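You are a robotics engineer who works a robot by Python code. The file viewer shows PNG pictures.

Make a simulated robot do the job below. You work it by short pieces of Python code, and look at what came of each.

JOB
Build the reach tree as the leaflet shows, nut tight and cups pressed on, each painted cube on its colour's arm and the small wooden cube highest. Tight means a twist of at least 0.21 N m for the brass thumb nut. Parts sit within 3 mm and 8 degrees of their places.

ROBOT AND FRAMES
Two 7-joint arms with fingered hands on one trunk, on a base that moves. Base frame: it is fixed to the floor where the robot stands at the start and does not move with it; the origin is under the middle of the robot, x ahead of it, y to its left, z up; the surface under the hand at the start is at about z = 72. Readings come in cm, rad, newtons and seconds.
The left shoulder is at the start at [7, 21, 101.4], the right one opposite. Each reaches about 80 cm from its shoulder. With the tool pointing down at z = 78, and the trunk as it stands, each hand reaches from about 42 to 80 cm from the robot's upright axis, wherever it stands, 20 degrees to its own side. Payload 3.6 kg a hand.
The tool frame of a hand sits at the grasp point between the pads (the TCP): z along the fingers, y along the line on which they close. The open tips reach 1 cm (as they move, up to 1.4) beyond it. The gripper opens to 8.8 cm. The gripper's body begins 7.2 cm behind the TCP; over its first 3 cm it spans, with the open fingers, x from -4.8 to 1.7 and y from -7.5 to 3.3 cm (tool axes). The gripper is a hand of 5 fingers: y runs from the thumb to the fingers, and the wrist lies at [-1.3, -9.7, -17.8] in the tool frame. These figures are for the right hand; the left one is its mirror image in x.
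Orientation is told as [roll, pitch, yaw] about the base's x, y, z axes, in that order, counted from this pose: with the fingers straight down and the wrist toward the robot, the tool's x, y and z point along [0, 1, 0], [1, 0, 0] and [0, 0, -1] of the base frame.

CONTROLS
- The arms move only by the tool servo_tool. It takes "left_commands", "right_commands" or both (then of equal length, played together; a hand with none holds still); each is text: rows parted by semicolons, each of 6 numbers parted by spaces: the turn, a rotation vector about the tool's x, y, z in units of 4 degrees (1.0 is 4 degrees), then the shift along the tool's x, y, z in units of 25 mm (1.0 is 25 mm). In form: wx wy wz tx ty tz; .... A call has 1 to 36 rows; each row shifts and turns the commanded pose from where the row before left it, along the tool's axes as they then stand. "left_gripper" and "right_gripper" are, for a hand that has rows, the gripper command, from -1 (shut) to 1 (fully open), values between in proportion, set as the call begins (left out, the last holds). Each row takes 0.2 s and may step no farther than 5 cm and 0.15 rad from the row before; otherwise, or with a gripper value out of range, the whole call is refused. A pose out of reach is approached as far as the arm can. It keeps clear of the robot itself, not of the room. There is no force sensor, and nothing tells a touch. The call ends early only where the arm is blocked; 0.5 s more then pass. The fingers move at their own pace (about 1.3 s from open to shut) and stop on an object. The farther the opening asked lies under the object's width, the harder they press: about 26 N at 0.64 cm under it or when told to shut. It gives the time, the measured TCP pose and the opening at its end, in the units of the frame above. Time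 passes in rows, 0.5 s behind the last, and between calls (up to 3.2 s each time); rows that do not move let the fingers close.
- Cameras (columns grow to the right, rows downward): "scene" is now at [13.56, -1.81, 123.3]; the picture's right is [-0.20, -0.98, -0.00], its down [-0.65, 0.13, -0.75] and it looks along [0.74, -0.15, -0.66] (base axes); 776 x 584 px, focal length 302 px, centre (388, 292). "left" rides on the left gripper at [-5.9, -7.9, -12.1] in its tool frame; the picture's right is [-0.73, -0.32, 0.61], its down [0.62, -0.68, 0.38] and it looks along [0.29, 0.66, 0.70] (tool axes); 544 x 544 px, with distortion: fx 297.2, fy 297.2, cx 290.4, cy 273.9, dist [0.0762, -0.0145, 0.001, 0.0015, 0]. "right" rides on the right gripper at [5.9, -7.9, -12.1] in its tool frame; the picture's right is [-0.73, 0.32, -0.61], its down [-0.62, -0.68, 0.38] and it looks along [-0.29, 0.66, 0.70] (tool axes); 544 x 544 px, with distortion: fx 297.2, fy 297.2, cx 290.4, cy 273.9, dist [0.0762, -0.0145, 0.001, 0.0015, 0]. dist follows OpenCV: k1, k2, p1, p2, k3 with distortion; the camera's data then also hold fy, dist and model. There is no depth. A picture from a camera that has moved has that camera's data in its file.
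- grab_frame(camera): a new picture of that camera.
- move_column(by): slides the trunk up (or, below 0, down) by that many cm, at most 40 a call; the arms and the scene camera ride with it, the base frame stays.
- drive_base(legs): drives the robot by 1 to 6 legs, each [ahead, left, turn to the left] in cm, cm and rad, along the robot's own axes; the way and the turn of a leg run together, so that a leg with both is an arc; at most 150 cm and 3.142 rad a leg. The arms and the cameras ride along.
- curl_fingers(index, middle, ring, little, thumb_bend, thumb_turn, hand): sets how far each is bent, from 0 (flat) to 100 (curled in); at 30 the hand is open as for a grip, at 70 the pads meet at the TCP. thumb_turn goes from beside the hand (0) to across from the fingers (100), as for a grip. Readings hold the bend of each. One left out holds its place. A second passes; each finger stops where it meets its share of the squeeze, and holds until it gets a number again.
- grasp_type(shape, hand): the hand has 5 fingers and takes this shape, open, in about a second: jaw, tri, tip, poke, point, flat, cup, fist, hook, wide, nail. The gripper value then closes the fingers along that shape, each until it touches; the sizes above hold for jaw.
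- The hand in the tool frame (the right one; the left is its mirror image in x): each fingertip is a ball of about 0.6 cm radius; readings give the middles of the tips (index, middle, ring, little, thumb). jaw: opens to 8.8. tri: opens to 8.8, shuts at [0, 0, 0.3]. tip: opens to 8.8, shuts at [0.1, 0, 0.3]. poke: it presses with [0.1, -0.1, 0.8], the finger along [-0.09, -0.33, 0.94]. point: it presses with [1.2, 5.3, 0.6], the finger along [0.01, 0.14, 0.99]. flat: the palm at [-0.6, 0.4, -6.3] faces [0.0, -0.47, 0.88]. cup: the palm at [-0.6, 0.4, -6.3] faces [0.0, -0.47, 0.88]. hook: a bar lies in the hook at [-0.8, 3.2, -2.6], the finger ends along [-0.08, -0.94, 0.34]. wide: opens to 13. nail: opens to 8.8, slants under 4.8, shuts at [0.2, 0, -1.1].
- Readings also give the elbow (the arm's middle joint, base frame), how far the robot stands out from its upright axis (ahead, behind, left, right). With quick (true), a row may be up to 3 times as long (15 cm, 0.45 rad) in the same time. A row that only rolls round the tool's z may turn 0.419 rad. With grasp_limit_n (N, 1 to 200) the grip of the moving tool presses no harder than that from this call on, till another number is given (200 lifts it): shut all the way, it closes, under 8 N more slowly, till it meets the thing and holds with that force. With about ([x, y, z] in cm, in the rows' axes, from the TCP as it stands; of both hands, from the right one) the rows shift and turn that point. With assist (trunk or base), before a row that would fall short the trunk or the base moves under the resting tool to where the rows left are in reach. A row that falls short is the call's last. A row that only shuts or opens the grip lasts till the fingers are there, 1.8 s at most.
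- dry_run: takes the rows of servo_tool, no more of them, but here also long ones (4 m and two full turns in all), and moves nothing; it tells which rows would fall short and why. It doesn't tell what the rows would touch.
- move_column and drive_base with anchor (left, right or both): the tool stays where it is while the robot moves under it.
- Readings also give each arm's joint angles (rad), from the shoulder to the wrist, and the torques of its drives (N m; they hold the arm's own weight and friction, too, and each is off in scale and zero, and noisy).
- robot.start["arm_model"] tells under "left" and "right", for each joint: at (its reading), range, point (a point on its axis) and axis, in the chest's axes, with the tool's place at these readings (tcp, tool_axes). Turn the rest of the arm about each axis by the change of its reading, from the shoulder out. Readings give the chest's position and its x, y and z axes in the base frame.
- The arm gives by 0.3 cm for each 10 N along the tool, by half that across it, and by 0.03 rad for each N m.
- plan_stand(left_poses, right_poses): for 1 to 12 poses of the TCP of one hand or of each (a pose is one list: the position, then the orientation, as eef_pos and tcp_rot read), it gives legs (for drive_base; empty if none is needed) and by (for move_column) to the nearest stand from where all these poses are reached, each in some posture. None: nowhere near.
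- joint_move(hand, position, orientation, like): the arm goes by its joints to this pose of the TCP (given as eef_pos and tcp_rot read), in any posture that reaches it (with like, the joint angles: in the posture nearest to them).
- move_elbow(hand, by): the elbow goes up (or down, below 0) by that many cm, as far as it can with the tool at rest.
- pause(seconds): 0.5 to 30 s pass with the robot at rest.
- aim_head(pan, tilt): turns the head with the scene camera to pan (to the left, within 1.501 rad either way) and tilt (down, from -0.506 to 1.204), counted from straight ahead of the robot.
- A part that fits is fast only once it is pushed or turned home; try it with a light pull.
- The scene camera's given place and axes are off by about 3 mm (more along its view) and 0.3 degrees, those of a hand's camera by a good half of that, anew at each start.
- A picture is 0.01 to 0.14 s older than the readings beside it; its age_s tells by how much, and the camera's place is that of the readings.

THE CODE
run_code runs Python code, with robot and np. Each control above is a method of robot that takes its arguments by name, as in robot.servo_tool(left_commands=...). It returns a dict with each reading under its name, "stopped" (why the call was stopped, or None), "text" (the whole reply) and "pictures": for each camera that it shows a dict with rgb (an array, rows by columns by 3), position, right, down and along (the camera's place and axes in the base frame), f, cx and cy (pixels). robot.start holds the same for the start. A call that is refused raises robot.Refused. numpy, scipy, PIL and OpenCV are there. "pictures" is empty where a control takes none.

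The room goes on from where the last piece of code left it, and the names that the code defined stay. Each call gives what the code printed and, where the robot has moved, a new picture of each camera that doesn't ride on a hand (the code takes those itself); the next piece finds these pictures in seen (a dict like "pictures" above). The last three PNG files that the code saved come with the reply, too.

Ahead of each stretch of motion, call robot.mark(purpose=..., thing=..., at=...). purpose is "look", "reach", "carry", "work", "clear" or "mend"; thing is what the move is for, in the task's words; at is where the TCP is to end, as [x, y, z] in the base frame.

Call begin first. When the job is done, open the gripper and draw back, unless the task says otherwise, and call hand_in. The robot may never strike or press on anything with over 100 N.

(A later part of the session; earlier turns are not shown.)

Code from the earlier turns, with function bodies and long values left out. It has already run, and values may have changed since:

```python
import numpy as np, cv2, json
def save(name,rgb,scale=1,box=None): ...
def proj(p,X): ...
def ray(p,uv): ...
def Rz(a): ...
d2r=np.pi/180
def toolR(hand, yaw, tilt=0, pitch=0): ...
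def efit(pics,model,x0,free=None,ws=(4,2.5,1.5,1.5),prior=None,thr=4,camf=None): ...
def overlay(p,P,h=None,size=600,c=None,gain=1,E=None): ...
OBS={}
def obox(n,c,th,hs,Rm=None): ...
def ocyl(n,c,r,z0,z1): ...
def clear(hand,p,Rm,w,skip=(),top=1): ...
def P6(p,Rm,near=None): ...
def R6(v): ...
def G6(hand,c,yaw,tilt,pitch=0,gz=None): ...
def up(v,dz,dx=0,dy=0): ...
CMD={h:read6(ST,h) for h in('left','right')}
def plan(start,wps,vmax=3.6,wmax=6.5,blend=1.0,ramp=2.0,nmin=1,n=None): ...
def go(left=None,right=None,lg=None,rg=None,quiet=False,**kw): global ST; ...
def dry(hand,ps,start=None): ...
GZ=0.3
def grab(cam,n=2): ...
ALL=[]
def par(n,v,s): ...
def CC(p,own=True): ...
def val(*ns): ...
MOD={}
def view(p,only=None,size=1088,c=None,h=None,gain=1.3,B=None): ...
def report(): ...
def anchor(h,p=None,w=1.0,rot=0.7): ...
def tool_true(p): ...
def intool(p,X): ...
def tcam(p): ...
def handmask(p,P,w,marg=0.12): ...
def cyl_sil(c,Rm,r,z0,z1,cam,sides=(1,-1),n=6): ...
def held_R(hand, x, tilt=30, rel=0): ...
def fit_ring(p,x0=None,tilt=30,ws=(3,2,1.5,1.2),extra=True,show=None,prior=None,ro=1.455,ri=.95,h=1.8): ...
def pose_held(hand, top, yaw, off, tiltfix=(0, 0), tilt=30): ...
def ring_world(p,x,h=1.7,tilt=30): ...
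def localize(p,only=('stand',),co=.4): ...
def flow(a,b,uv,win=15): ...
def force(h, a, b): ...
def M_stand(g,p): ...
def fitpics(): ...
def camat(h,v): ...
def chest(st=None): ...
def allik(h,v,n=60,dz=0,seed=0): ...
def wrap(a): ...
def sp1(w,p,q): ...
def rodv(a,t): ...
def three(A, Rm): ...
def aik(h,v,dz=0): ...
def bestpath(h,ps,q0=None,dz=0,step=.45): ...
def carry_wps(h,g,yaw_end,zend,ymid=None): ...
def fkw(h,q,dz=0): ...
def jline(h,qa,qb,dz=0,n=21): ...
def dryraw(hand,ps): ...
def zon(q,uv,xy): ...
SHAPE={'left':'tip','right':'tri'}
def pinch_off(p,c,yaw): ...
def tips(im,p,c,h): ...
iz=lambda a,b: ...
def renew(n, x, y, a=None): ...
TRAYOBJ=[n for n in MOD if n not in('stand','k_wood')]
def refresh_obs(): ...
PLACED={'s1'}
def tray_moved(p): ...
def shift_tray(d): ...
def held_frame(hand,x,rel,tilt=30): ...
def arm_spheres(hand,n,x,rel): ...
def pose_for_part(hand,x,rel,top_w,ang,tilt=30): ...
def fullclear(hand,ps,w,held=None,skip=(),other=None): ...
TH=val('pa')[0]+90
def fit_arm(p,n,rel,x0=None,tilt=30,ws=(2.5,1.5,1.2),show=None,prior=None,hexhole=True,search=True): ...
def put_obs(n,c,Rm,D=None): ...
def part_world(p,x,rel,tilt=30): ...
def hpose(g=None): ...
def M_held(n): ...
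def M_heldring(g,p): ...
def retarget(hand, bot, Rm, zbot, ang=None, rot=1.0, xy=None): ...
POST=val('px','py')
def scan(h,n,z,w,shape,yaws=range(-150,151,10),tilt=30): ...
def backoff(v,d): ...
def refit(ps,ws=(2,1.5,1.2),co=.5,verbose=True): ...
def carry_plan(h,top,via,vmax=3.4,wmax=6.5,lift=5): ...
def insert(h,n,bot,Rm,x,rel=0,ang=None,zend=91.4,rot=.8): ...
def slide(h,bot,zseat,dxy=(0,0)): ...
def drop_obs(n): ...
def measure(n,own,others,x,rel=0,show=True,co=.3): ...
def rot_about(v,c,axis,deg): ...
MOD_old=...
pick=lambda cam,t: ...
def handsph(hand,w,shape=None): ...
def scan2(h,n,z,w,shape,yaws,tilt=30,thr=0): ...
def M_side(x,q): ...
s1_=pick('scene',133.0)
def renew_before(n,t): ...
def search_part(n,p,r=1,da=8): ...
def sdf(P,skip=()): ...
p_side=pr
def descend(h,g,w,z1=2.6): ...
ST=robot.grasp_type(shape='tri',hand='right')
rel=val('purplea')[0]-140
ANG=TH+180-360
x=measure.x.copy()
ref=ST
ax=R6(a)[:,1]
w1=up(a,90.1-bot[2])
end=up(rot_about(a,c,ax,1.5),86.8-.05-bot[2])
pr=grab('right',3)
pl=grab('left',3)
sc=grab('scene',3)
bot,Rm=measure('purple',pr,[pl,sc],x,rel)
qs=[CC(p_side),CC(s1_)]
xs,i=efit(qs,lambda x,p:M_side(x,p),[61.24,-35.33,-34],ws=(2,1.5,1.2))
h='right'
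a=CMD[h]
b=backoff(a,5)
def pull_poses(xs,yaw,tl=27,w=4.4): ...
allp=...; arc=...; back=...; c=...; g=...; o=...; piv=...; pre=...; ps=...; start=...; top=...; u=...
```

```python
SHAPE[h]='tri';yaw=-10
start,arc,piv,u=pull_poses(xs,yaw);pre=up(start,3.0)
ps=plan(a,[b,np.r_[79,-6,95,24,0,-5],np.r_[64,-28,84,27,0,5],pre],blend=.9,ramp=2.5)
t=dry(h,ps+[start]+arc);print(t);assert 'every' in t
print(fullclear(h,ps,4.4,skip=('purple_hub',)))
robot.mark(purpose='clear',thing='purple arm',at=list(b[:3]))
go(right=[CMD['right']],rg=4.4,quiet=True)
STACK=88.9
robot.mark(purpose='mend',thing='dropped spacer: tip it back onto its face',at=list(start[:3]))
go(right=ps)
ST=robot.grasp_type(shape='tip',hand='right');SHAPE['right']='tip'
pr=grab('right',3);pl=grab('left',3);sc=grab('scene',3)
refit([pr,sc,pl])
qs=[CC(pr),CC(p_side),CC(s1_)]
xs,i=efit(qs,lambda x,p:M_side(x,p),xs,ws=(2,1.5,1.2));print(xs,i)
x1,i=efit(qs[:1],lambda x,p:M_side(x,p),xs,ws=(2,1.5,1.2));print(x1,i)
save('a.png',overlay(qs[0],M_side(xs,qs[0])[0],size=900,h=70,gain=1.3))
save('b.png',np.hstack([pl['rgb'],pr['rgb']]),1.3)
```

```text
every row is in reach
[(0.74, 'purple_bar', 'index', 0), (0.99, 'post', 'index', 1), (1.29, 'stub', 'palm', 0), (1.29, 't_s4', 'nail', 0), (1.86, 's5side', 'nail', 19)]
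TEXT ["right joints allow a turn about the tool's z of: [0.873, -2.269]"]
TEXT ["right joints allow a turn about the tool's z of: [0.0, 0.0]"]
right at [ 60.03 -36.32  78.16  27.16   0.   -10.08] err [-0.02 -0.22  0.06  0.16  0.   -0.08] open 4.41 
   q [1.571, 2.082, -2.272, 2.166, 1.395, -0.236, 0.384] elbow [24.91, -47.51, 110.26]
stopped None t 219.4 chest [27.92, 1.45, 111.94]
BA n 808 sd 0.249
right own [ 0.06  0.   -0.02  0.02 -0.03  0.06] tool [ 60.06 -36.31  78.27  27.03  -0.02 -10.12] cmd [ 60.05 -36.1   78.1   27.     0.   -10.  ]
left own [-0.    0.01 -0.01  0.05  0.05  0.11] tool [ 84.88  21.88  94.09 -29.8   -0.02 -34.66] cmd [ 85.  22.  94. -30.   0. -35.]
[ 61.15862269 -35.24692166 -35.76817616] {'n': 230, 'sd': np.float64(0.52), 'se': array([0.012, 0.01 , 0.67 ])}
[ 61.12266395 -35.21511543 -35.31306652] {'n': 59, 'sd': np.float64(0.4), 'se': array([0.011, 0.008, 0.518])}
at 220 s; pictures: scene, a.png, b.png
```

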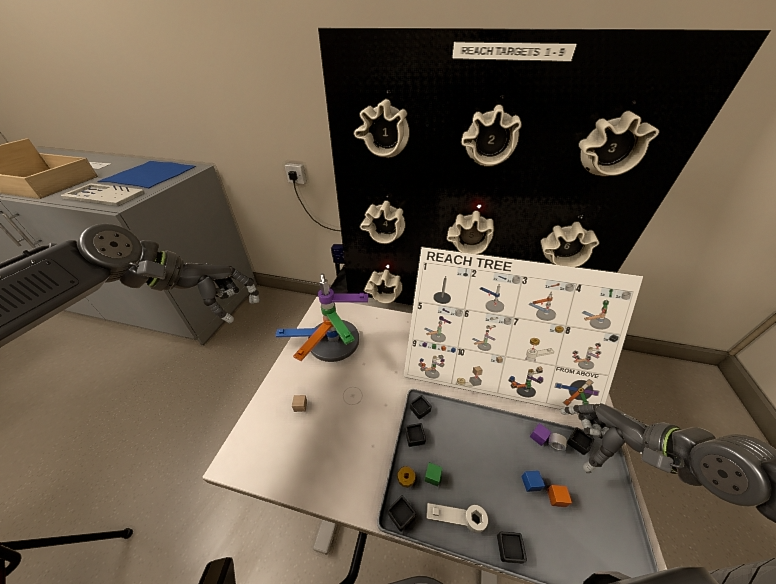

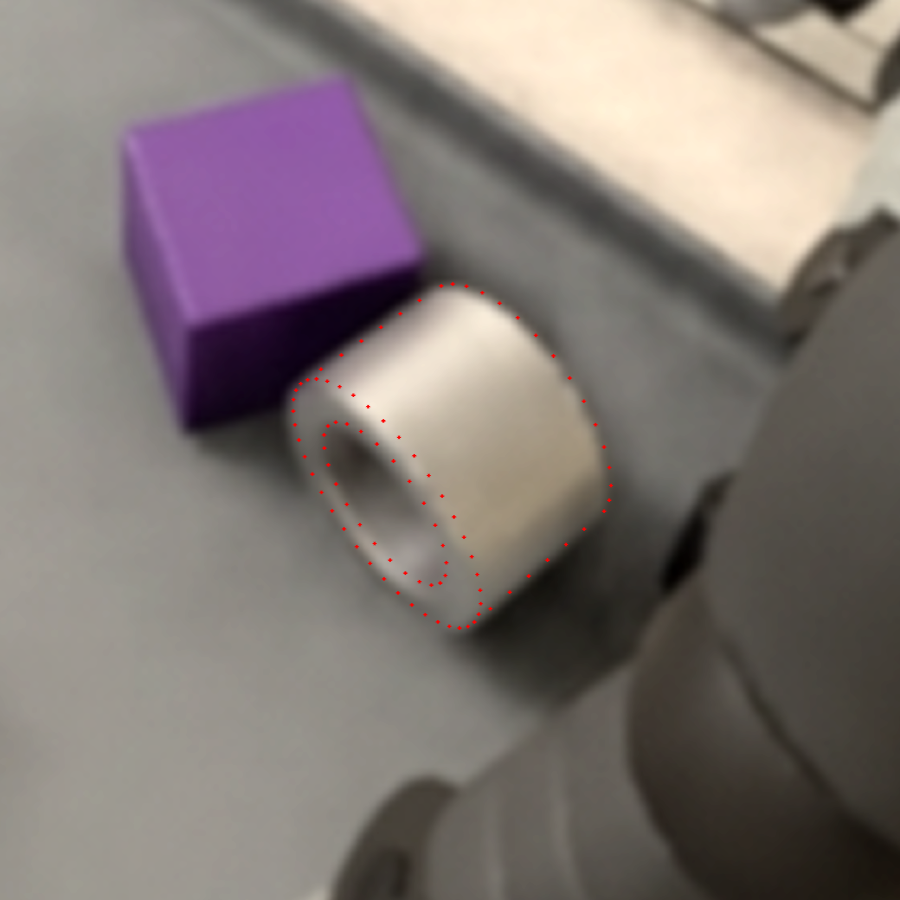

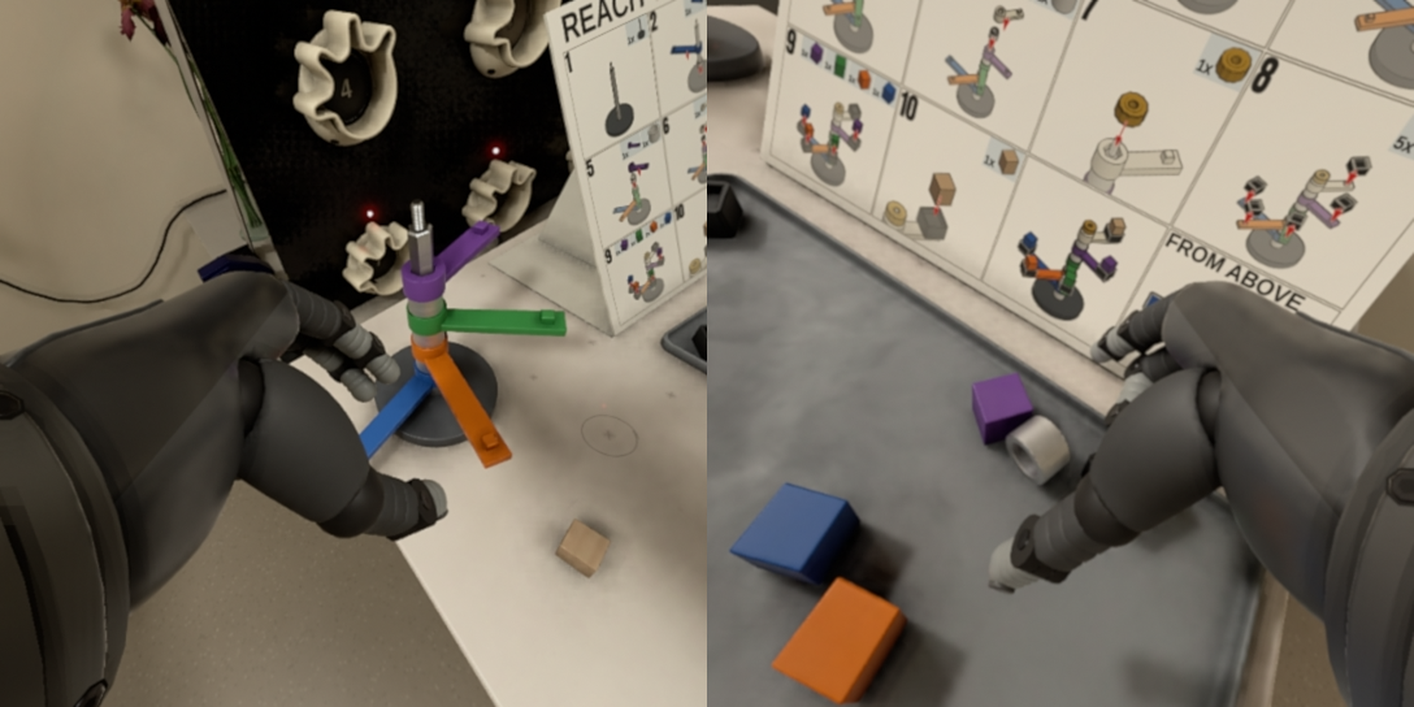

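```python
anchor('right',pr);xs=(xs+x1)/2;obox('s5side',(xs[0],xs[1],73.75),xs[2],[.9,1.45,1.45])
start,arc,piv,u=pull_poses(xs,-10)
a=CMD['right'];ps=[a*(1-s)+up(start,2.2)*s for s in(.1,.35,.67,1)]+[up(start,d) for d in(1.6,1.0,.5,.15,0)]
t=dry('right',ps+arc);print(t);assert 'every' in t
go(right=ps,rg=4.4)
pr=grab('right',3);pr['zlo']=STACK+.4
localize(pr,only=('k_blue','k_orange','k_purple','c1'))
t_,Rt=tool_true(pr);tip=t_+Rt@ST['right_fingertips'][0];n_=np.cross([0,0,1.],u)
print('tip along, side, up',((tip-piv)@u).round(2),((tip-piv)@n_).round(2),(tip-piv)[2].round(2),ST['right_fingertips'])
x1,i=efit([CC(pr)],lambda x,p:M_side(x,p),xs,ws=(2,1.5,1.2));print(x1,xs)
im=overlay(CC(pr),M_side(xs,CC(pr))[0],size=900,c=(280,300),h=90,gain=1.3);save('a.png',tips(im,pr,(280,300),90))
```

```text
anchor right [ 0.01 -0.22  0.13  0.07 -0.01 -0.11]
every row is in reach
TEXT ["right joints allow a turn about the tool's z of: [0.0, 0.0]"]
right at [ 59.91 -36.01  75.22  27.16   0.11 -10.08] err [-0.05  0.04  0.12  0.16  0.11 -0.08] open 4.33 
   q [1.653, 2.033, -2.431, 2.101, 1.274, -0.159, 0.464] elbow [26.27, -48.35, 108.73]
stopped None t 224.1 chest [27.93, 1.44, 111.94]
loc n 59 sd 0.29 own [ 0.12 -0.02 -0.04  0.01 -0.04 -0.  ] tool [ 59.95 -36.08  75.18  27.07   0.02 -10.07] cmd [ 59.96 -36.05  75.1   27.     0.   -10.  ]
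tip along, side, up 2.91 -0.02 2.64 [[0.03, 2.83, 0.28], [-0.78, -0.34, -3.86], [-2.1, -0.58, -4.58], [-3.01, -0.73, -5.18], [0.01, -2.9, 0.15]]
[ 61.12859253 -35.20384245 -34.52923992] [ 61.14064332 -35.23101855 -35.54062134]
at 224 s; pictures: scene, a.png
```

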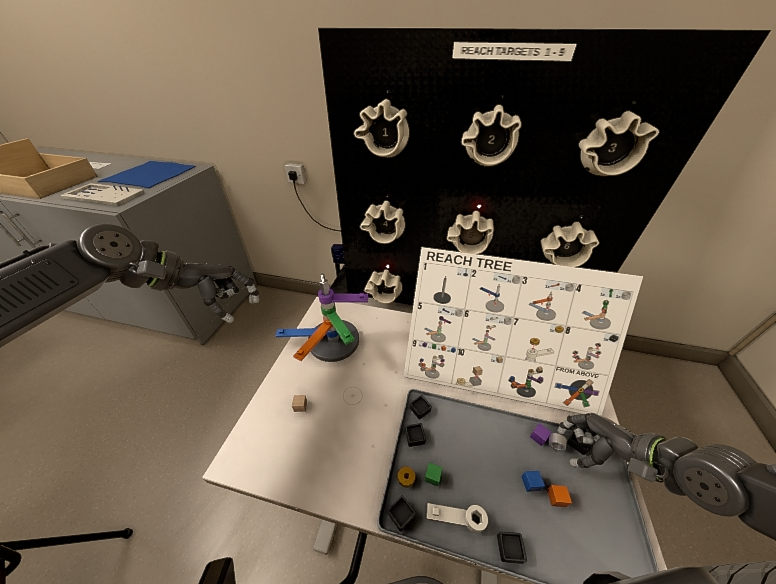

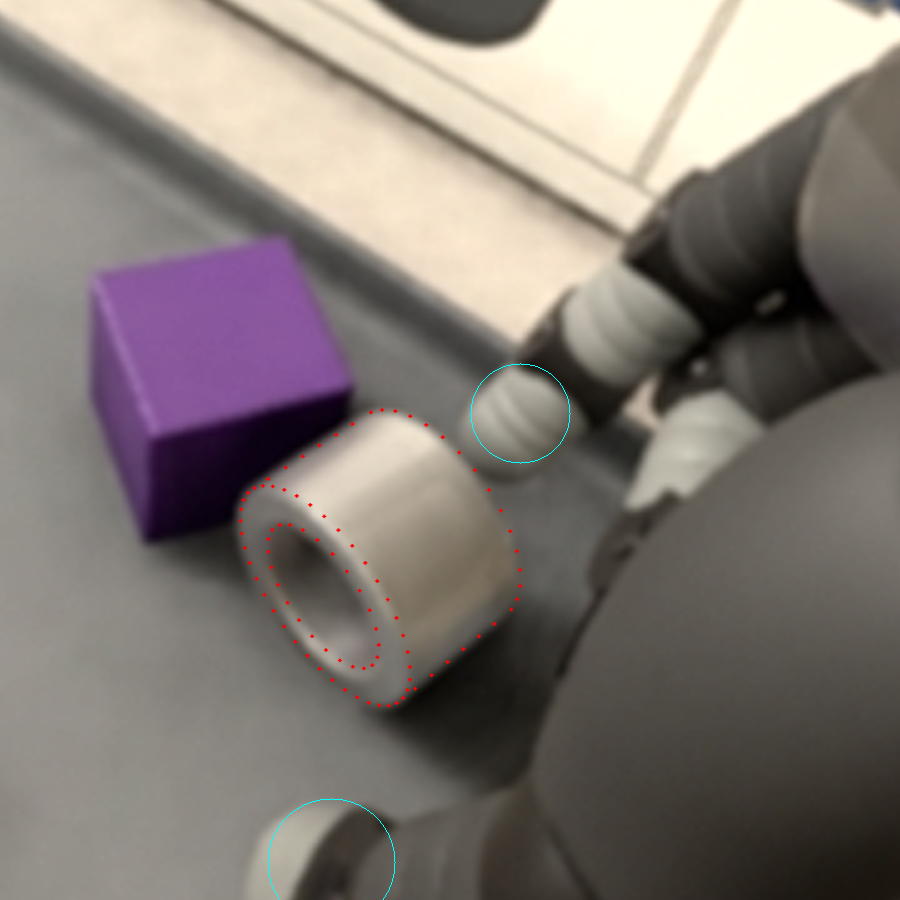

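```python
robot.mark(purpose='mend',thing='dropped spacer: tip it back onto its face',at=list(arc[-1][:3]))
go(right=arc)
pr=grab('right',3);sc=grab('scene',3)
save('a.png',pr['rgb'],1.8)
```

```text
TEXT ["right joints allow a turn about the tool's z of: [0.698, 0.0]"]
right at [ 57.54 -34.18  76.12  27.16   0.   -10.08] err [ 0.04  0.11  0.05  0.16  0.   -0.08] open 4.35 
   q [1.665, 2.155, -2.435, 2.206, 1.159, -0.227, 0.504] elbow [23.17, -46.63, 108.29]
stopped None t 226.0 chest [27.91, 1.45, 111.94]
at 226 s; pictures: scene, a.png
```

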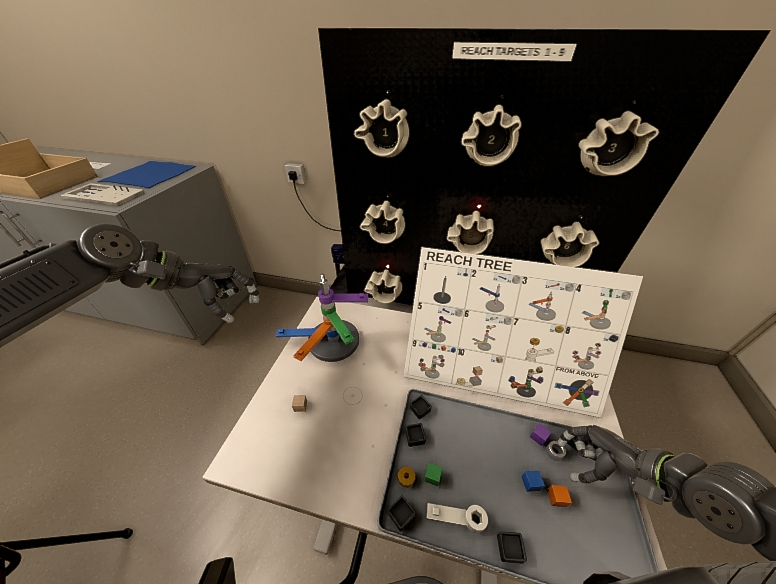

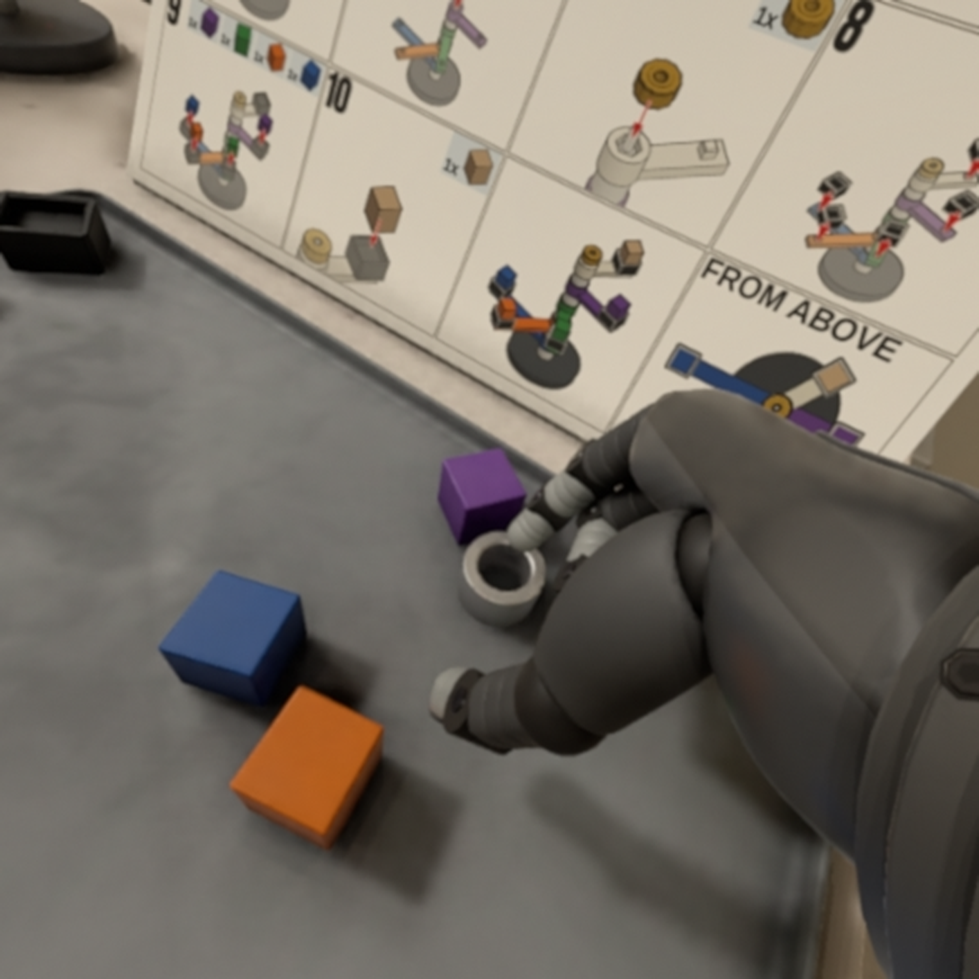

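```python
OBS.pop('s5side');PLACED.discard('s5');MOD['s5']=MOD_old['s5'];TRAYOBJ.append('s5')
for p in ALL:
    if 'obs' in p and 's5' in p['obs']:p['obs']=dict(p['obs']);p['obs']['old_s5']=p['obs'].pop('s5')
par('s5x',59.3,1);par('s5y',-33.9,1);ocyl('s5',(59.3,-33.9),1.45,72.3,74.1)
for p in(pr,sc):p['obs']=dict(OBS);p['zlo']=STACK+.4
localize(pr,only=('k_blue','k_orange','k_purple','c1','stand'))
print(search_part('s5',pr,r=1,da=0));sc['obs']=dict(OBS)
refit([pr,sc]);print(val('s5x','s5y'),val('k_purplex','k_purpley','k_purplea'))
save('a.png',view(pr,size=900,c=(280,310),h=80))
for tilt in(15,22,27):scan2('right','s5',73.3,3.8,'tip',range(-60,151,10),tilt,thr=.2)
```

```text
loc n 115 sd 0.35 own [ 0.04 -0.01  0.09 -0.06  0.02 -0.02] tool [ 57.56 -34.31  76.1   27.08  -0.   -10.11] cmd [ 57.5  -34.29  76.07  27.     0.   -10.  ]
(np.float32(499.9831), np.float64(0.49999999999999956), np.float64(-0.40000000000000013), np.float64(0.0))
BA n 749 sd 0.229
right own [ 0.05 -0.02  0.03 -0.03  0.01 -0.  ] tool [ 57.52 -34.32  76.16  27.06   0.02 -10.11] cmd [ 57.5  -34.29  76.07  27.     0.   -10.  ]
[ 59.83760035 -34.27229912] [ 62.94700826 -32.76742138  34.82404844]
right s5 tip 73.3 15  -50:0.37(c5/ind) -40:0.89(c5/ind) -30:0.54(k_purple/ind) 80:0.37(k_purple/cur) 130:0.55(k_purple/cur) 140:0.73(k_purple/thu) 150:0.24(k_purple/thu)
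right s5 tip 73.3 22  -50:0.25(c5/ind) -40:0.77(c5/ind) -30:0.54(k_purple/ind) 130:0.24(k_purple/cur) 140:0.58(k_purple/thu)
right s5 tip 73.3 27  -40:0.64(c5/ind) -30:0.53(k_purple/ind) 140:0.42(k_purple/cur)
at 226 s; pictures: a.png
```

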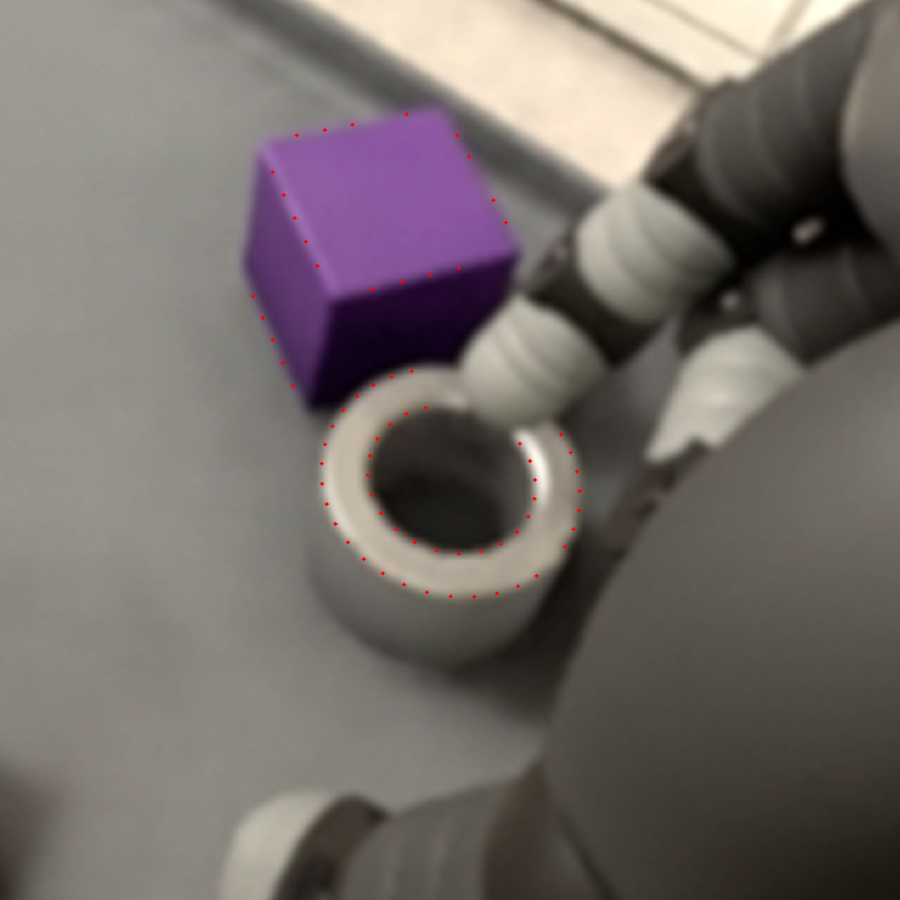

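```python
h='right';anchor(h,pr);a=CMD[h]
for yaw,tl in((-30,27),(-30,22),(-28,25)):
    g=G6(h,(*val('s5x','s5y'),73.3),yaw,tl)
    ps=plan(a,[up(g,2.6),g],vmax=1.0,wmax=4,blend=.5,ramp=1.5)
    top=pose_held(h,np.r_[POST,95.15+1.74],15,[-.1,-.12,.72],tilt=tl)
    back=plan(g,[up(g,3.5),np.r_[67,-25,82,tl,0,-15],np.r_[79,-6,95,tl,0,10],up(top,2,-2,-1),top],vmax=3.6,wmax=6.5,blend=.8,ramp=2)
    print(yaw,tl,len(ps),len(back),fullclear(h,ps,3.9),fullclear(h,back[1:],2.6,held=np.array([[0,0,.3,1.7]]),skip=('s5',)))
    print(dryraw(h,ps+back+[up(top,-6.3)]))
```

```text
anchor right [ 0.03  0.02  0.08  0.09  0.01 -0.1 ]
-30 27 10 20 [(0.36, 'table', 'nail', 9), (0.49, 's5', 'thumb', 8), (0.53, 'k_purple', 'index', 7), (0.6, 'c5', 'curled', 9), (1.51, 'k_orange', 'thumb', 0)] [(0.04, 'k_purple', 'held', 0), (0.57, 'stub', 'held', 18), (2.3, 'table', 'held', 0), (2.32, 'post', 'held', 18), (2.98, 'c5', 'held', 0)]
every row is in reach
-30 22 10 20 [(0.33, 'table', 'nail', 9), (0.49, 's5', 'thumb', 8), (0.54, 'k_purple', 'index', 7), (0.92, 'c5', 'curled', 9), (1.51, 'k_orange', 'thumb', 0)] [(0.04, 'k_purple', 'held', 0), (0.57, 'stub', 'held', 18), (2.29, 'table', 'held', 0), (2.32, 'post', 'held', 18), (2.98, 'c5', 'held', 0)]
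every row is in reach
-28 25 9 20 [(0.35, 'table', 'nail', 8), (0.44, 'k_purple', 'index', 6), (0.49, 's5', 'thumb', 7), (0.71, 'c5', 'curled', 8), (1.52, 'k_orange', 'thumb', 0)] [(0.04, 'k_purple', 'held', 0), (0.57, 'stub', 'held', 18), (2.3, 'table', 'held', 0), (2.32, 'post', 'held', 18), (2.98, 'c5', 'held', 0)]
every row is in reach
at 226 s; pictures: scene
```

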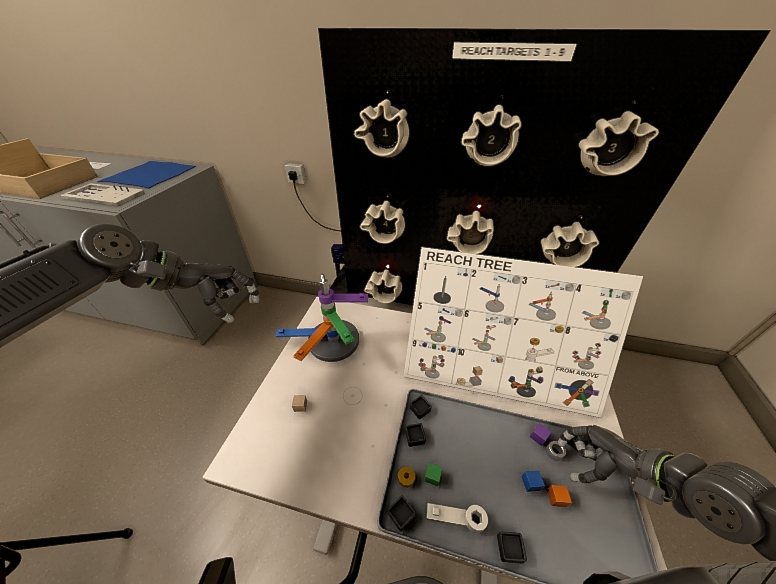

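```python
yaw,tl=-30,24;g=G6(h,(*val('s5x','s5y'),73.27),yaw,tl)
ps=plan(a,[up(g,2.6),g],vmax=1.0,wmax=4,blend=.5,ramp=1.5)
robot.mark(purpose='reach',thing='spacer',at=list(g[:3]))
go(right=ps,rg=3.9)
pr=grab('right',3);pr['zlo']=STACK+.4
localize(pr,only=('k_blue','k_orange','k_purple','c5'))
print(pinch_off(pr,np.r_[val('s5x','s5y'),74.1],yaw),ST['right_fingertips'])
x,i=fit_ring(pr,tilt=tl,h=1.68,x0=[0,0,.75,0,0]);print(x.round(2),i)
im=view(pr,size=1000,c=(272,320),h=140);save('a.png',tips(im,pr,(272,320),140))
```

```text
TEXT ["right joints allow a turn about the tool's z of: [1.571, -0.349]"]
right at [ 59.67 -34.21  73.43  23.78  -0.29 -29.79] err [-0.11  0.17 -0.11 -0.22 -0.29  0.21] open 3.93 
   q [1.574, 1.874, -2.581, 2.257, -0.337, -0.569, 2.309] elbow [30.51, -49.21, 109.86]
stopped None t 228.5 chest [28.0, 1.42, 112.27]
loc n 54 sd 0.3 own [ 0.01 -0.07  0.    0.02  0.02 -0.05] tool [ 59.72 -34.26  73.5   23.7   -0.14 -29.82] cmd [ 59.78 -34.38  73.54  24.     0.   -30.  ]
[ 0.11 -0.07  0.87] [[-0.03, 2.51, 0.31], [-0.78, -0.34, -3.86], [-2.1, -0.58, -4.58], [-3.12, -0.7, -5.17], [0.04, -2.55, 0.22]]
[ 0.21 -0.07  0.66 -0.78 -1.72] {'n': 112, 'sd': np.float64(0.29), 'se': array([0.022, 0.004, 0.037, 0.386, 0.292])}
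at 229 s; pictures: scene, a.png
```

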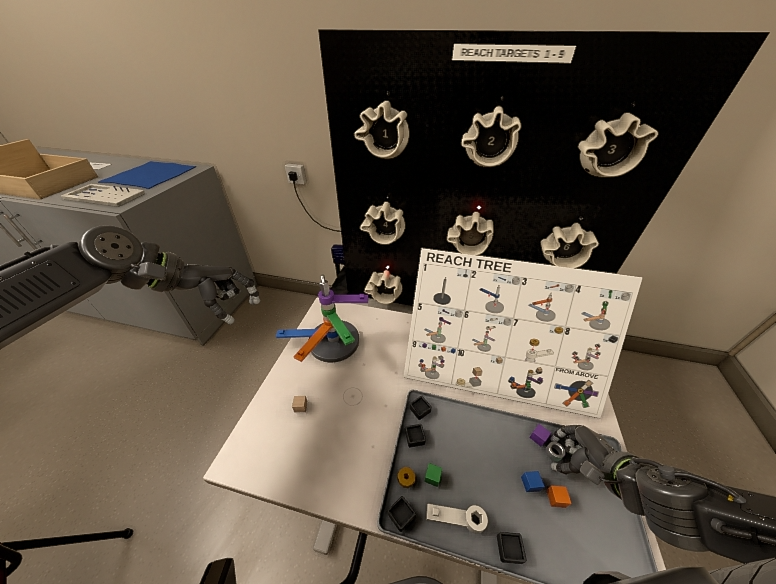

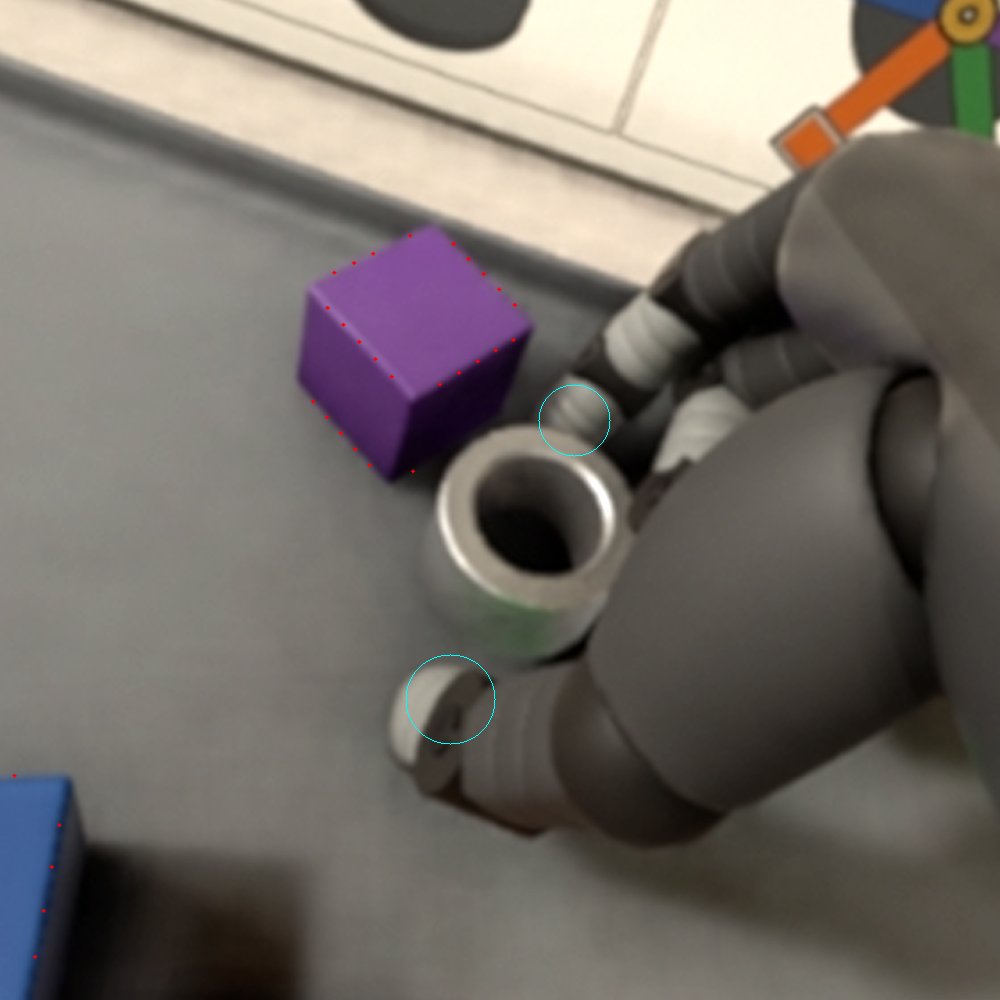

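```python
go(right=[CMD['right']],rg=0,grasp_limit_n=12,quiet=True);print(ST['right_opening'],ST['right_fingertips'])
p0=grab('right',3);x,i=fit_ring(p0,tilt=tl,h=1.68,x0=[-.1,-.05,.75,0,0]);print(x.round(2),i)
assert 2.4<ST['right_opening']<2.85 and abs(x[1])<.22 and x[2]>.45 and np.abs(x[3:5]).max()<5
OBS.pop('s5');PLACED.add('s5');a=CMD[h]
top=pose_held(h,np.r_[POST,95.2+1.74],15,[-.1,-.15,.8],tilt=tl)
ps=plan(a,[up(a,4,-.15,-.1),np.r_[67,-25,82,tl,0,-15],np.r_[79,-6,95,tl,0,10],up(top,2,-2,-1),top],vmax=3.3,wmax=6.5,blend=.7,ramp=2.5)
fc=fullclear(h,ps[2:],2.6,held=np.array([[0,0,.3,1.7]]));t=dry(h,ps+[up(top,-6.3)]);print(len(ps),fc,t);assert 'every' in t and fc[0][0]>.2
robot.mark(purpose='carry',thing='spacer',at=list(up(top,-6.3)[:3]))
go(right=ps)
assert ST['right_opening']>2.3
pr=grab('right',3);pl=grab('left',3);sc=grab('scene',3)
x,i=fit_ring(pr,x0=[0,-.2,.65,6,0],h=1.68);print(x.round(2),i)
bot,Rm=measure('ring',pr,[pl,sc],x)
```

```text
TEXT ["right joints allow a turn about the tool's z of: [1.571, -0.349]"]
2.53 [[-0.04, 1.68, 0.33], [-0.65, -0.27, -4.56], [-2.04, -0.66, -5.12], [-2.94, -0.74, -5.65], [-0.01, -1.97, 0.25]]
[-0.11 -0.14  0.73 -0.05 -1.62] {'n': 91, 'sd': np.float64(0.29), 'se': array([0.025, 0.004, 0.043, 0.461, 0.256])}
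22 [(0.54, 'stub', 'held', 19), (1.2, 'k_purple', 'held', 0), (2.29, 'post', 'held', 19), (3.86, 'table', 'held', 0), (4.19, 'k_blue', 'thumb', 0)] every row is in reach
TEXT ["right joints allow a turn about the tool's z of: [1.222, -1.222]"]
right at [93.    7.56 96.32 24.06  0.23 15.07] err [-0.24  0.21 -0.09  0.06  0.23  0.07] open 2.37 
   q [1.592, 0.363, -1.571, 1.25, 1.407, -0.845, 0.901] elbow [66.37, -25.27, 111.81]
stopped None t 235.8 chest [28.21, 1.64, 111.16]
[-0.05 -0.38  0.63  7.25 -1.  ] {'n': 81, 'sd': np.float64(0.16), 'se': array([0.012, 0.003, 0.019, 0.197, 0.123])}
one cam [0.05 0.06] 96.57 | joint top [-0.02  0.03] bot [-0.002  0.078] zbot 94.95 tilt [ 1.6 -0.7] dir 1.0 vs flats -22.0 se [0.02 0.02 0.02 0.42 0.32 2.79] in hand [-0.11 -0.39  0.73  7.15 -1.08  0.  ]
at 236 s; pictures: scene, a.png
```

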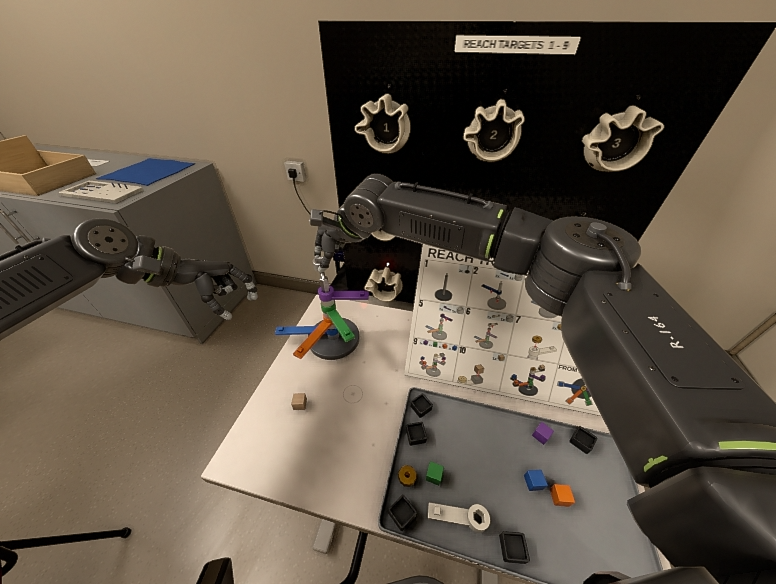

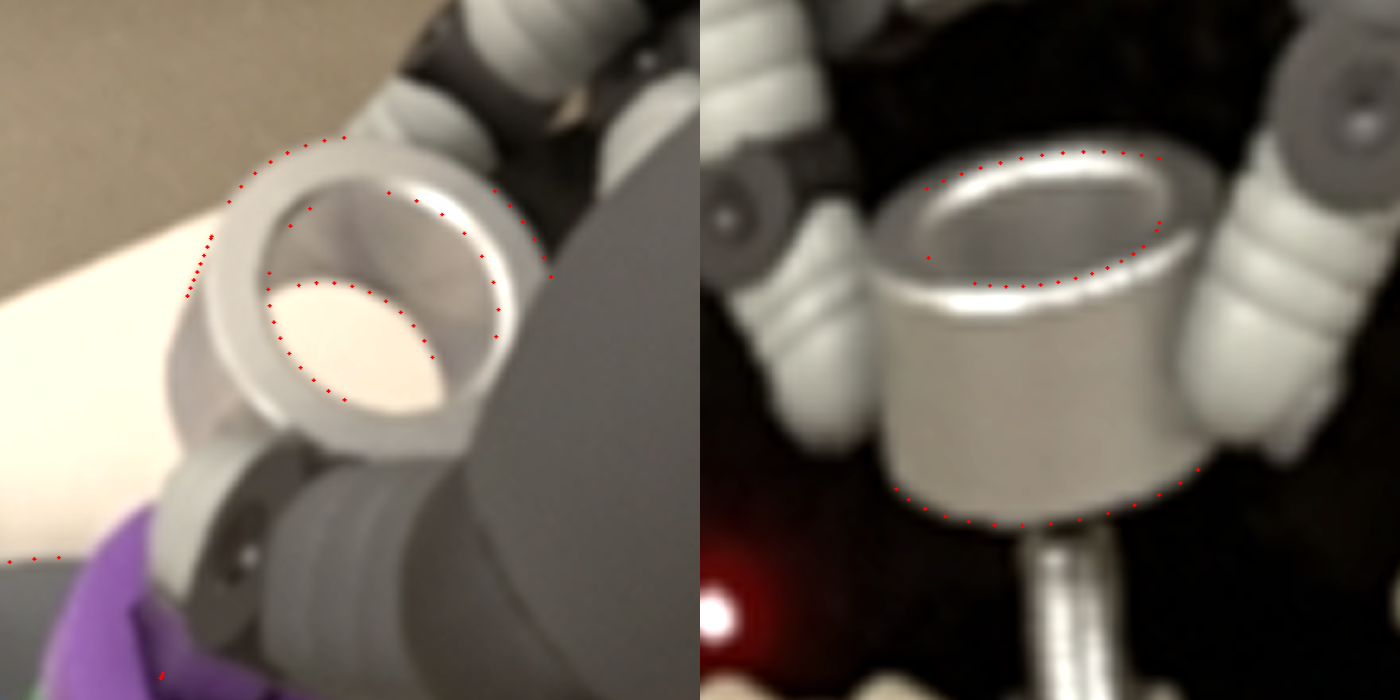

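```python
x=measure.x.copy()
bot,Rm,F,pr,pl=insert('right','ring',bot,Rm,x[:5])
if abs(bot[2]-91.4)<.35 and np.linalg.norm(F)<4:
    x=measure.x.copy();ref=ST
    slide('right',bot,88.9+.05,tuple(.5*(val('px','py')-(bot[:2]+Rm[:2,2]*.9))))
    pr=grab('right',3);pl=grab('left',3)
    bot,Rm=measure('ring',pr,[pl],x[:5])
```

```text
TEXT ["right joints allow a turn about the tool's z of: [1.222, -1.047]"]
right at [93.21  7.44 92.65 22.69  0.8  15.13] err [-0.05  0.13 -0.21 -0.2  -0.07  0.13] open 2.37 
   q [1.536, 0.347, -1.592, 1.229, 1.36, -0.815, 0.902] elbow [66.34, -24.75, 110.21]
stopped None t 237.8 chest [28.21, 1.65, 111.16]
force [-1.2 -1.   1.2]
one cam [0.02 0.04] 93.0 | joint top [-0.04  0.04] bot [-0.06   0.009] zbot 91.39 tilt [-1.1  0.6] dir -0.4 vs flats -23.4 se [0.02 0.03 0.04 0.64 0.58 2.35] in hand [-0.18 -0.38  0.83  6.47  0.19  0.  ]
TEXT ["right joints allow a turn about the tool's z of: [1.222, -1.047]"]
right at [93.25  7.6  90.23 22.69  0.8  15.13] err [-0.03  0.3  -0.19 -0.2  -0.07  0.13] open 2.36 
   q [1.489, 0.339, -1.613, 1.208, 1.33, -0.764, 0.902] elbow [66.23, -24.56, 109.24]
stopped None t 239.0 chest [28.22, 1.74, 111.75]
one cam [ 0.07 -0.05] 90.61 | joint top [ 0.08 -0.06] bot [ 0.065 -0.107] zbot 88.83 tilt [-1.4  0.4] dir -0.3 vs flats -23.3 se [0.02 0.01 0.03 1.01 1.1  2.61] in hand [-0.18 -0.39  0.79  5.8   0.07  0.  ]
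at 239 s; pictures: scene, a.png
```

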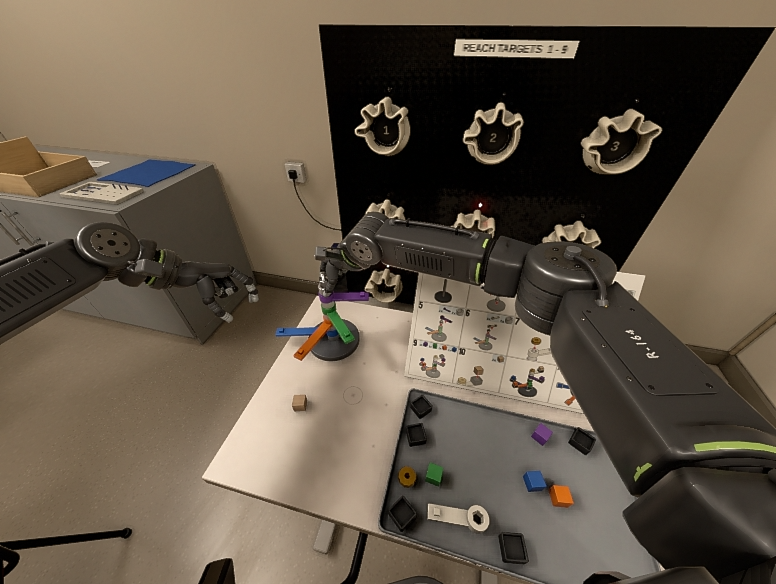

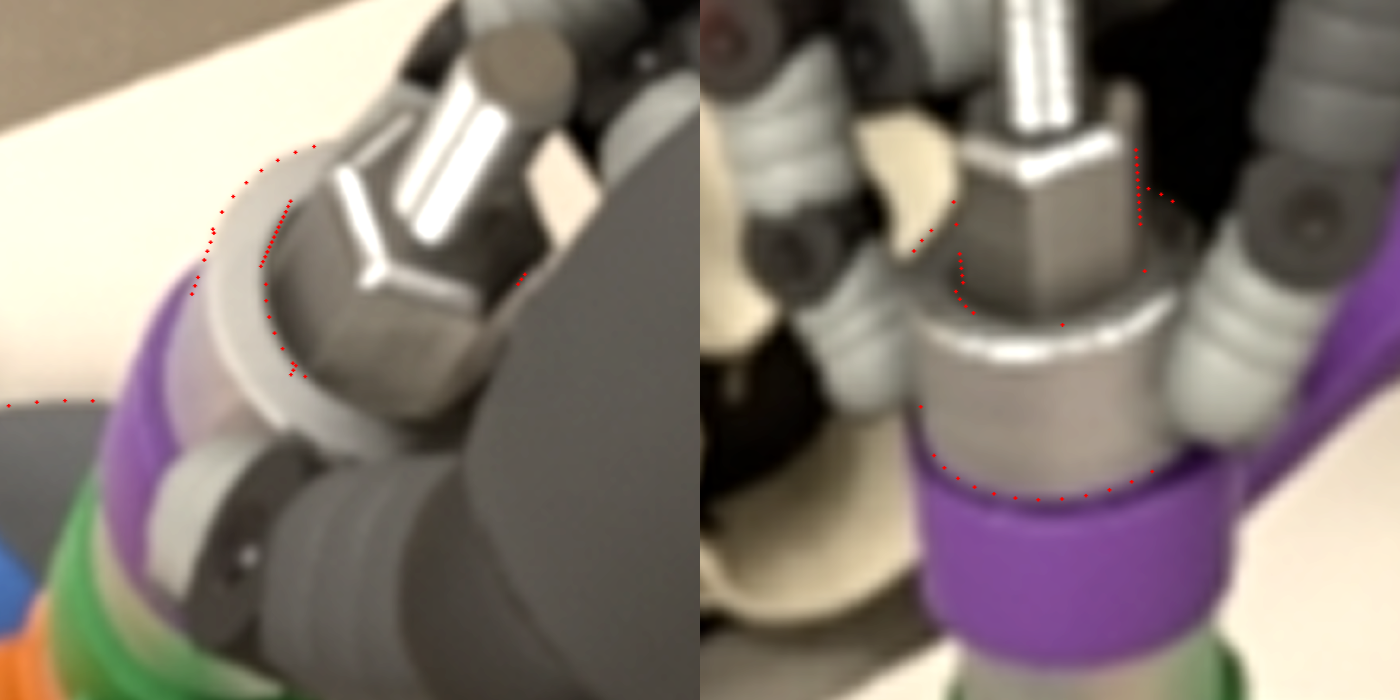

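```python
ocyl('t_s5',POST,1.45,88.85,90.65)
h='right';anchor(h,pr);a=CMD[h];b=backoff(a,4);ANG=TH+240-360
for tl,yaw in((15,137),(22,137)):
    g=G6(h,(*val('whitex','whitey'),73.42),yaw,tl);pre=up(g,4.5)
    ps=plan(a,[b,np.r_[77,-3,95,tl,0,50],np.r_[56,-13,86,tl,0,yaw-20],pre],blend=.9,ramp=2.5,vmax=4,wmax=7.5)
    rel=val('whitea')[0]-yaw;x0=np.array([-.1,-.3,.85,30-tl+4,0,0])
    top=pose_for_part(h,x0,rel,np.r_[POST,95.2+1.94],ANG);
    back=plan(g,[up(g,5),np.r_[60,-9,89,tl,0,100],np.r_[78,0,98,tl,0,50],up(top,2,-2,-1),top,up(top,-4.6)],vmax=4,wmax=7.5,blend=.8,ramp=.1)
    print(tl,yaw,top.round(1),len(ps),len(back),fullclear(h,ps,4.4,skip=('t_s5',))[:3]);print(dry(h,ps+[g]))
    o,c=bestpath(h,ps+[g]+back,np.array(ST['right_joint angles']));print(c,None if o is None else (o[len(ps)].round(2),o[-1].round(2),o[:,-1].min().round(2),np.abs(np.diff(o[:,:7],axis=0)).max().round(2)))
    allp=ps+[g]+back;sub=[allp[int(round(k))] for k in np.linspace(0,len(allp)-1,36)];sub[np.argmin([np.linalg.norm(v-g) for v in sub])]=g;print(dryraw(h,sub))
    SHAPE[h]='tri';print(fullclear(h,back[2:],2.6,held=arm_spheres(h,'white',x0,rel),skip=('white_hub','white_bar','white_stud','post','stub')),clear(h,g[:3],R6(g),4.3,top=4));SHAPE[h]='tip'
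```

```text
anchor right [ 0.04  0.2  -0.35 -0.05 -0.13  0.05]
15 137 [93.3  7.3 96.5 11.   0.  26.2] 20 19 [(0.38, 'post', 'nail', 2), (0.41, 'stub', 'index', 2), (1.1, 'purple_hub', 'nail', 0)]
every row is in reach
7.87 (array([  1.28,   1.01,  -2.02,   2.14,   1.8 ,  -1.08,  -1.32,  55.33, -42.06, 105.22,   0.34]), array([  1.73,   0.25,  -1.96,   1.15,   1.66,  -0.67,   0.62,  66.79, -21.71, 115.5 ,   0.61]), np.float64(0.24), np.float64(0.18))
every row is in reach
[(-0.11, 't_s5', 'held', 16), (1.53, 'purple_hub', 'held', 16), (2.8, 'purple_bar', 'held', 16), (3.64, 't_s4', 'held', 16), (5.34, 'k_green', 'held', 0)] [(0.24, 'table', 'nail'), (0.44, 'white_hub', 'thumb'), (0.46, 'white_bar', 'index'), (1.57, 'rim1', 'index')]
22 137 [93.2  7.4 96.5 18.   0.  26.2] 20 19 [(0.38, 'post', 'nail', 2), (0.41, 'stub', 'index', 2), (1.1, 'purple_hub', 'nail', 0)]
every row is in reach
7.44 (array([  1.42,   0.88,  -2.2 ,   2.07,   1.94,  -1.05,  -1.3 ,  58.7 , -39.35, 106.98,   0.36]), array([  1.82,   0.22,  -2.18,   1.13,   2.11,  -0.5 ,   0.42,  66.51, -21.13, 117.66,   0.39]), np.float64(0.25), np.float64(0.19))
every row is in reach
[(-0.11, 't_s5', 'held', 16), (1.53, 'purple_hub', 'held', 16), (2.8, 'purple_bar', 'held', 16), (3.64, 't_s4', 'held', 16), (5.33, 'k_green', 'held', 0)] [(0.19, 'table', 'nail'), (0.44, 'white_hub', 'thumb'), (0.47, 'white_bar', 'index'), (1.63, 'rim1', 'index')]
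at 239 s; pictures: scene
```

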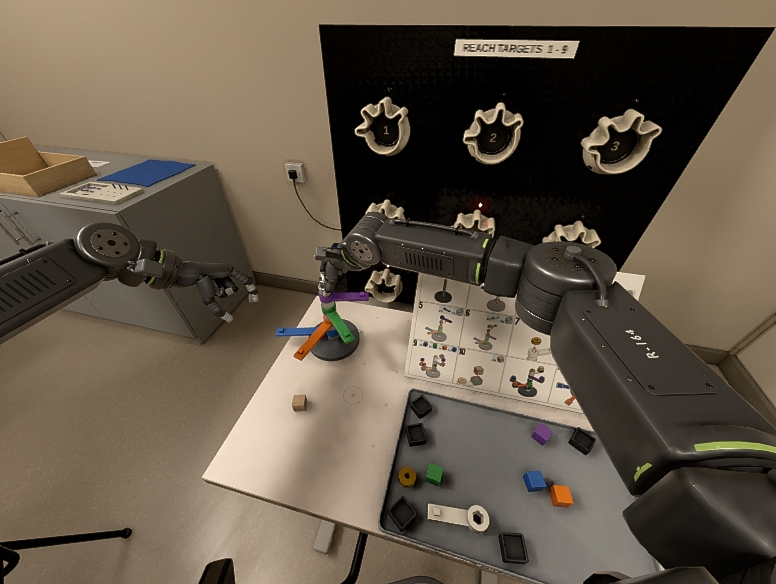

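```python
pA=pick('left',220.4) if any(p['cam']=='left' and p.get('st') and abs(p['st']['clock']-220.4)<.1 for p in ALL) else pl
pB=[p for p in ALL if p['cam']=='right' and p.get('st') and abs(p['st']['clock']-164.6)<.1][-1]
pC=[p for p in ALL if p['cam']=='scene' and p.get('st') and abs(p['st']['clock']-226)<.1][-1]
def led(p,c,r=8):
    im=p['rgb'].astype(float);x0,y0=int(c[0]-r),int(c[1]-r);w=np.clip(im[y0:y0+2*r,x0:x0+2*r].sum(2)-350,0,None);Y,X=np.mgrid[y0:y0+2*r,x0:x0+2*r];return np.array([(w*X).sum(),(w*Y).sum()])/w.sum()
uA=led(pl,(285,164));uB=led(pB,((1254-707)/1.3,269/1.3));uC=led(pC,(387,267),3);print(uA,uB,uC)
def tri3(l):
    A=np.zeros((3,3));b=np.zeros(3)
    for q,u in l:
        d=ray(q,u);d=d/np.linalg.norm(d);M=np.eye(3)-np.outer(d,d);A+=M;b+=M@q['position']
    X=np.linalg.solve(A,b);return X,[np.round(proj(q,X)-u,1) for q,u in l]
print(tri3([(CC(pl),uA),(CC(pB),uB),(CC(pC),uC)]));print(OBS['panel'])
uA2=led(pl,(381,116));uC2=led(pC,(479,206),3);print(tri3([(CC(pl),uA2),(CC(pC),uC2)]))
```

```text
[283.58397933 163.37639966] [420.3727463  206.96603348] [387.28374955 266.0014477 ]
(array([112.9120735 ,  -9.40348262,  80.07179353]), [array([0.4, 0.2]), array([-0.4, -0.4]), array([ 0.1, -0.1])])
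('b', array([104.03425394, -25.2561677 , 105.        ]), array([[ 0.92913257,  0.36974676,  0.        ],
       [-0.36974676,  0.92913257,  0.        ],
       [ 0.        ,  0.        ,  1.        ]]), array([ 4., 36., 35.]))
(array([106.06851789, -29.33940175,  90.5554215 ]), [array([ -5.3, -66.6]), array([-12.8,  37.2])])
at 239 s; pictures: none, as the robot has not moved
```

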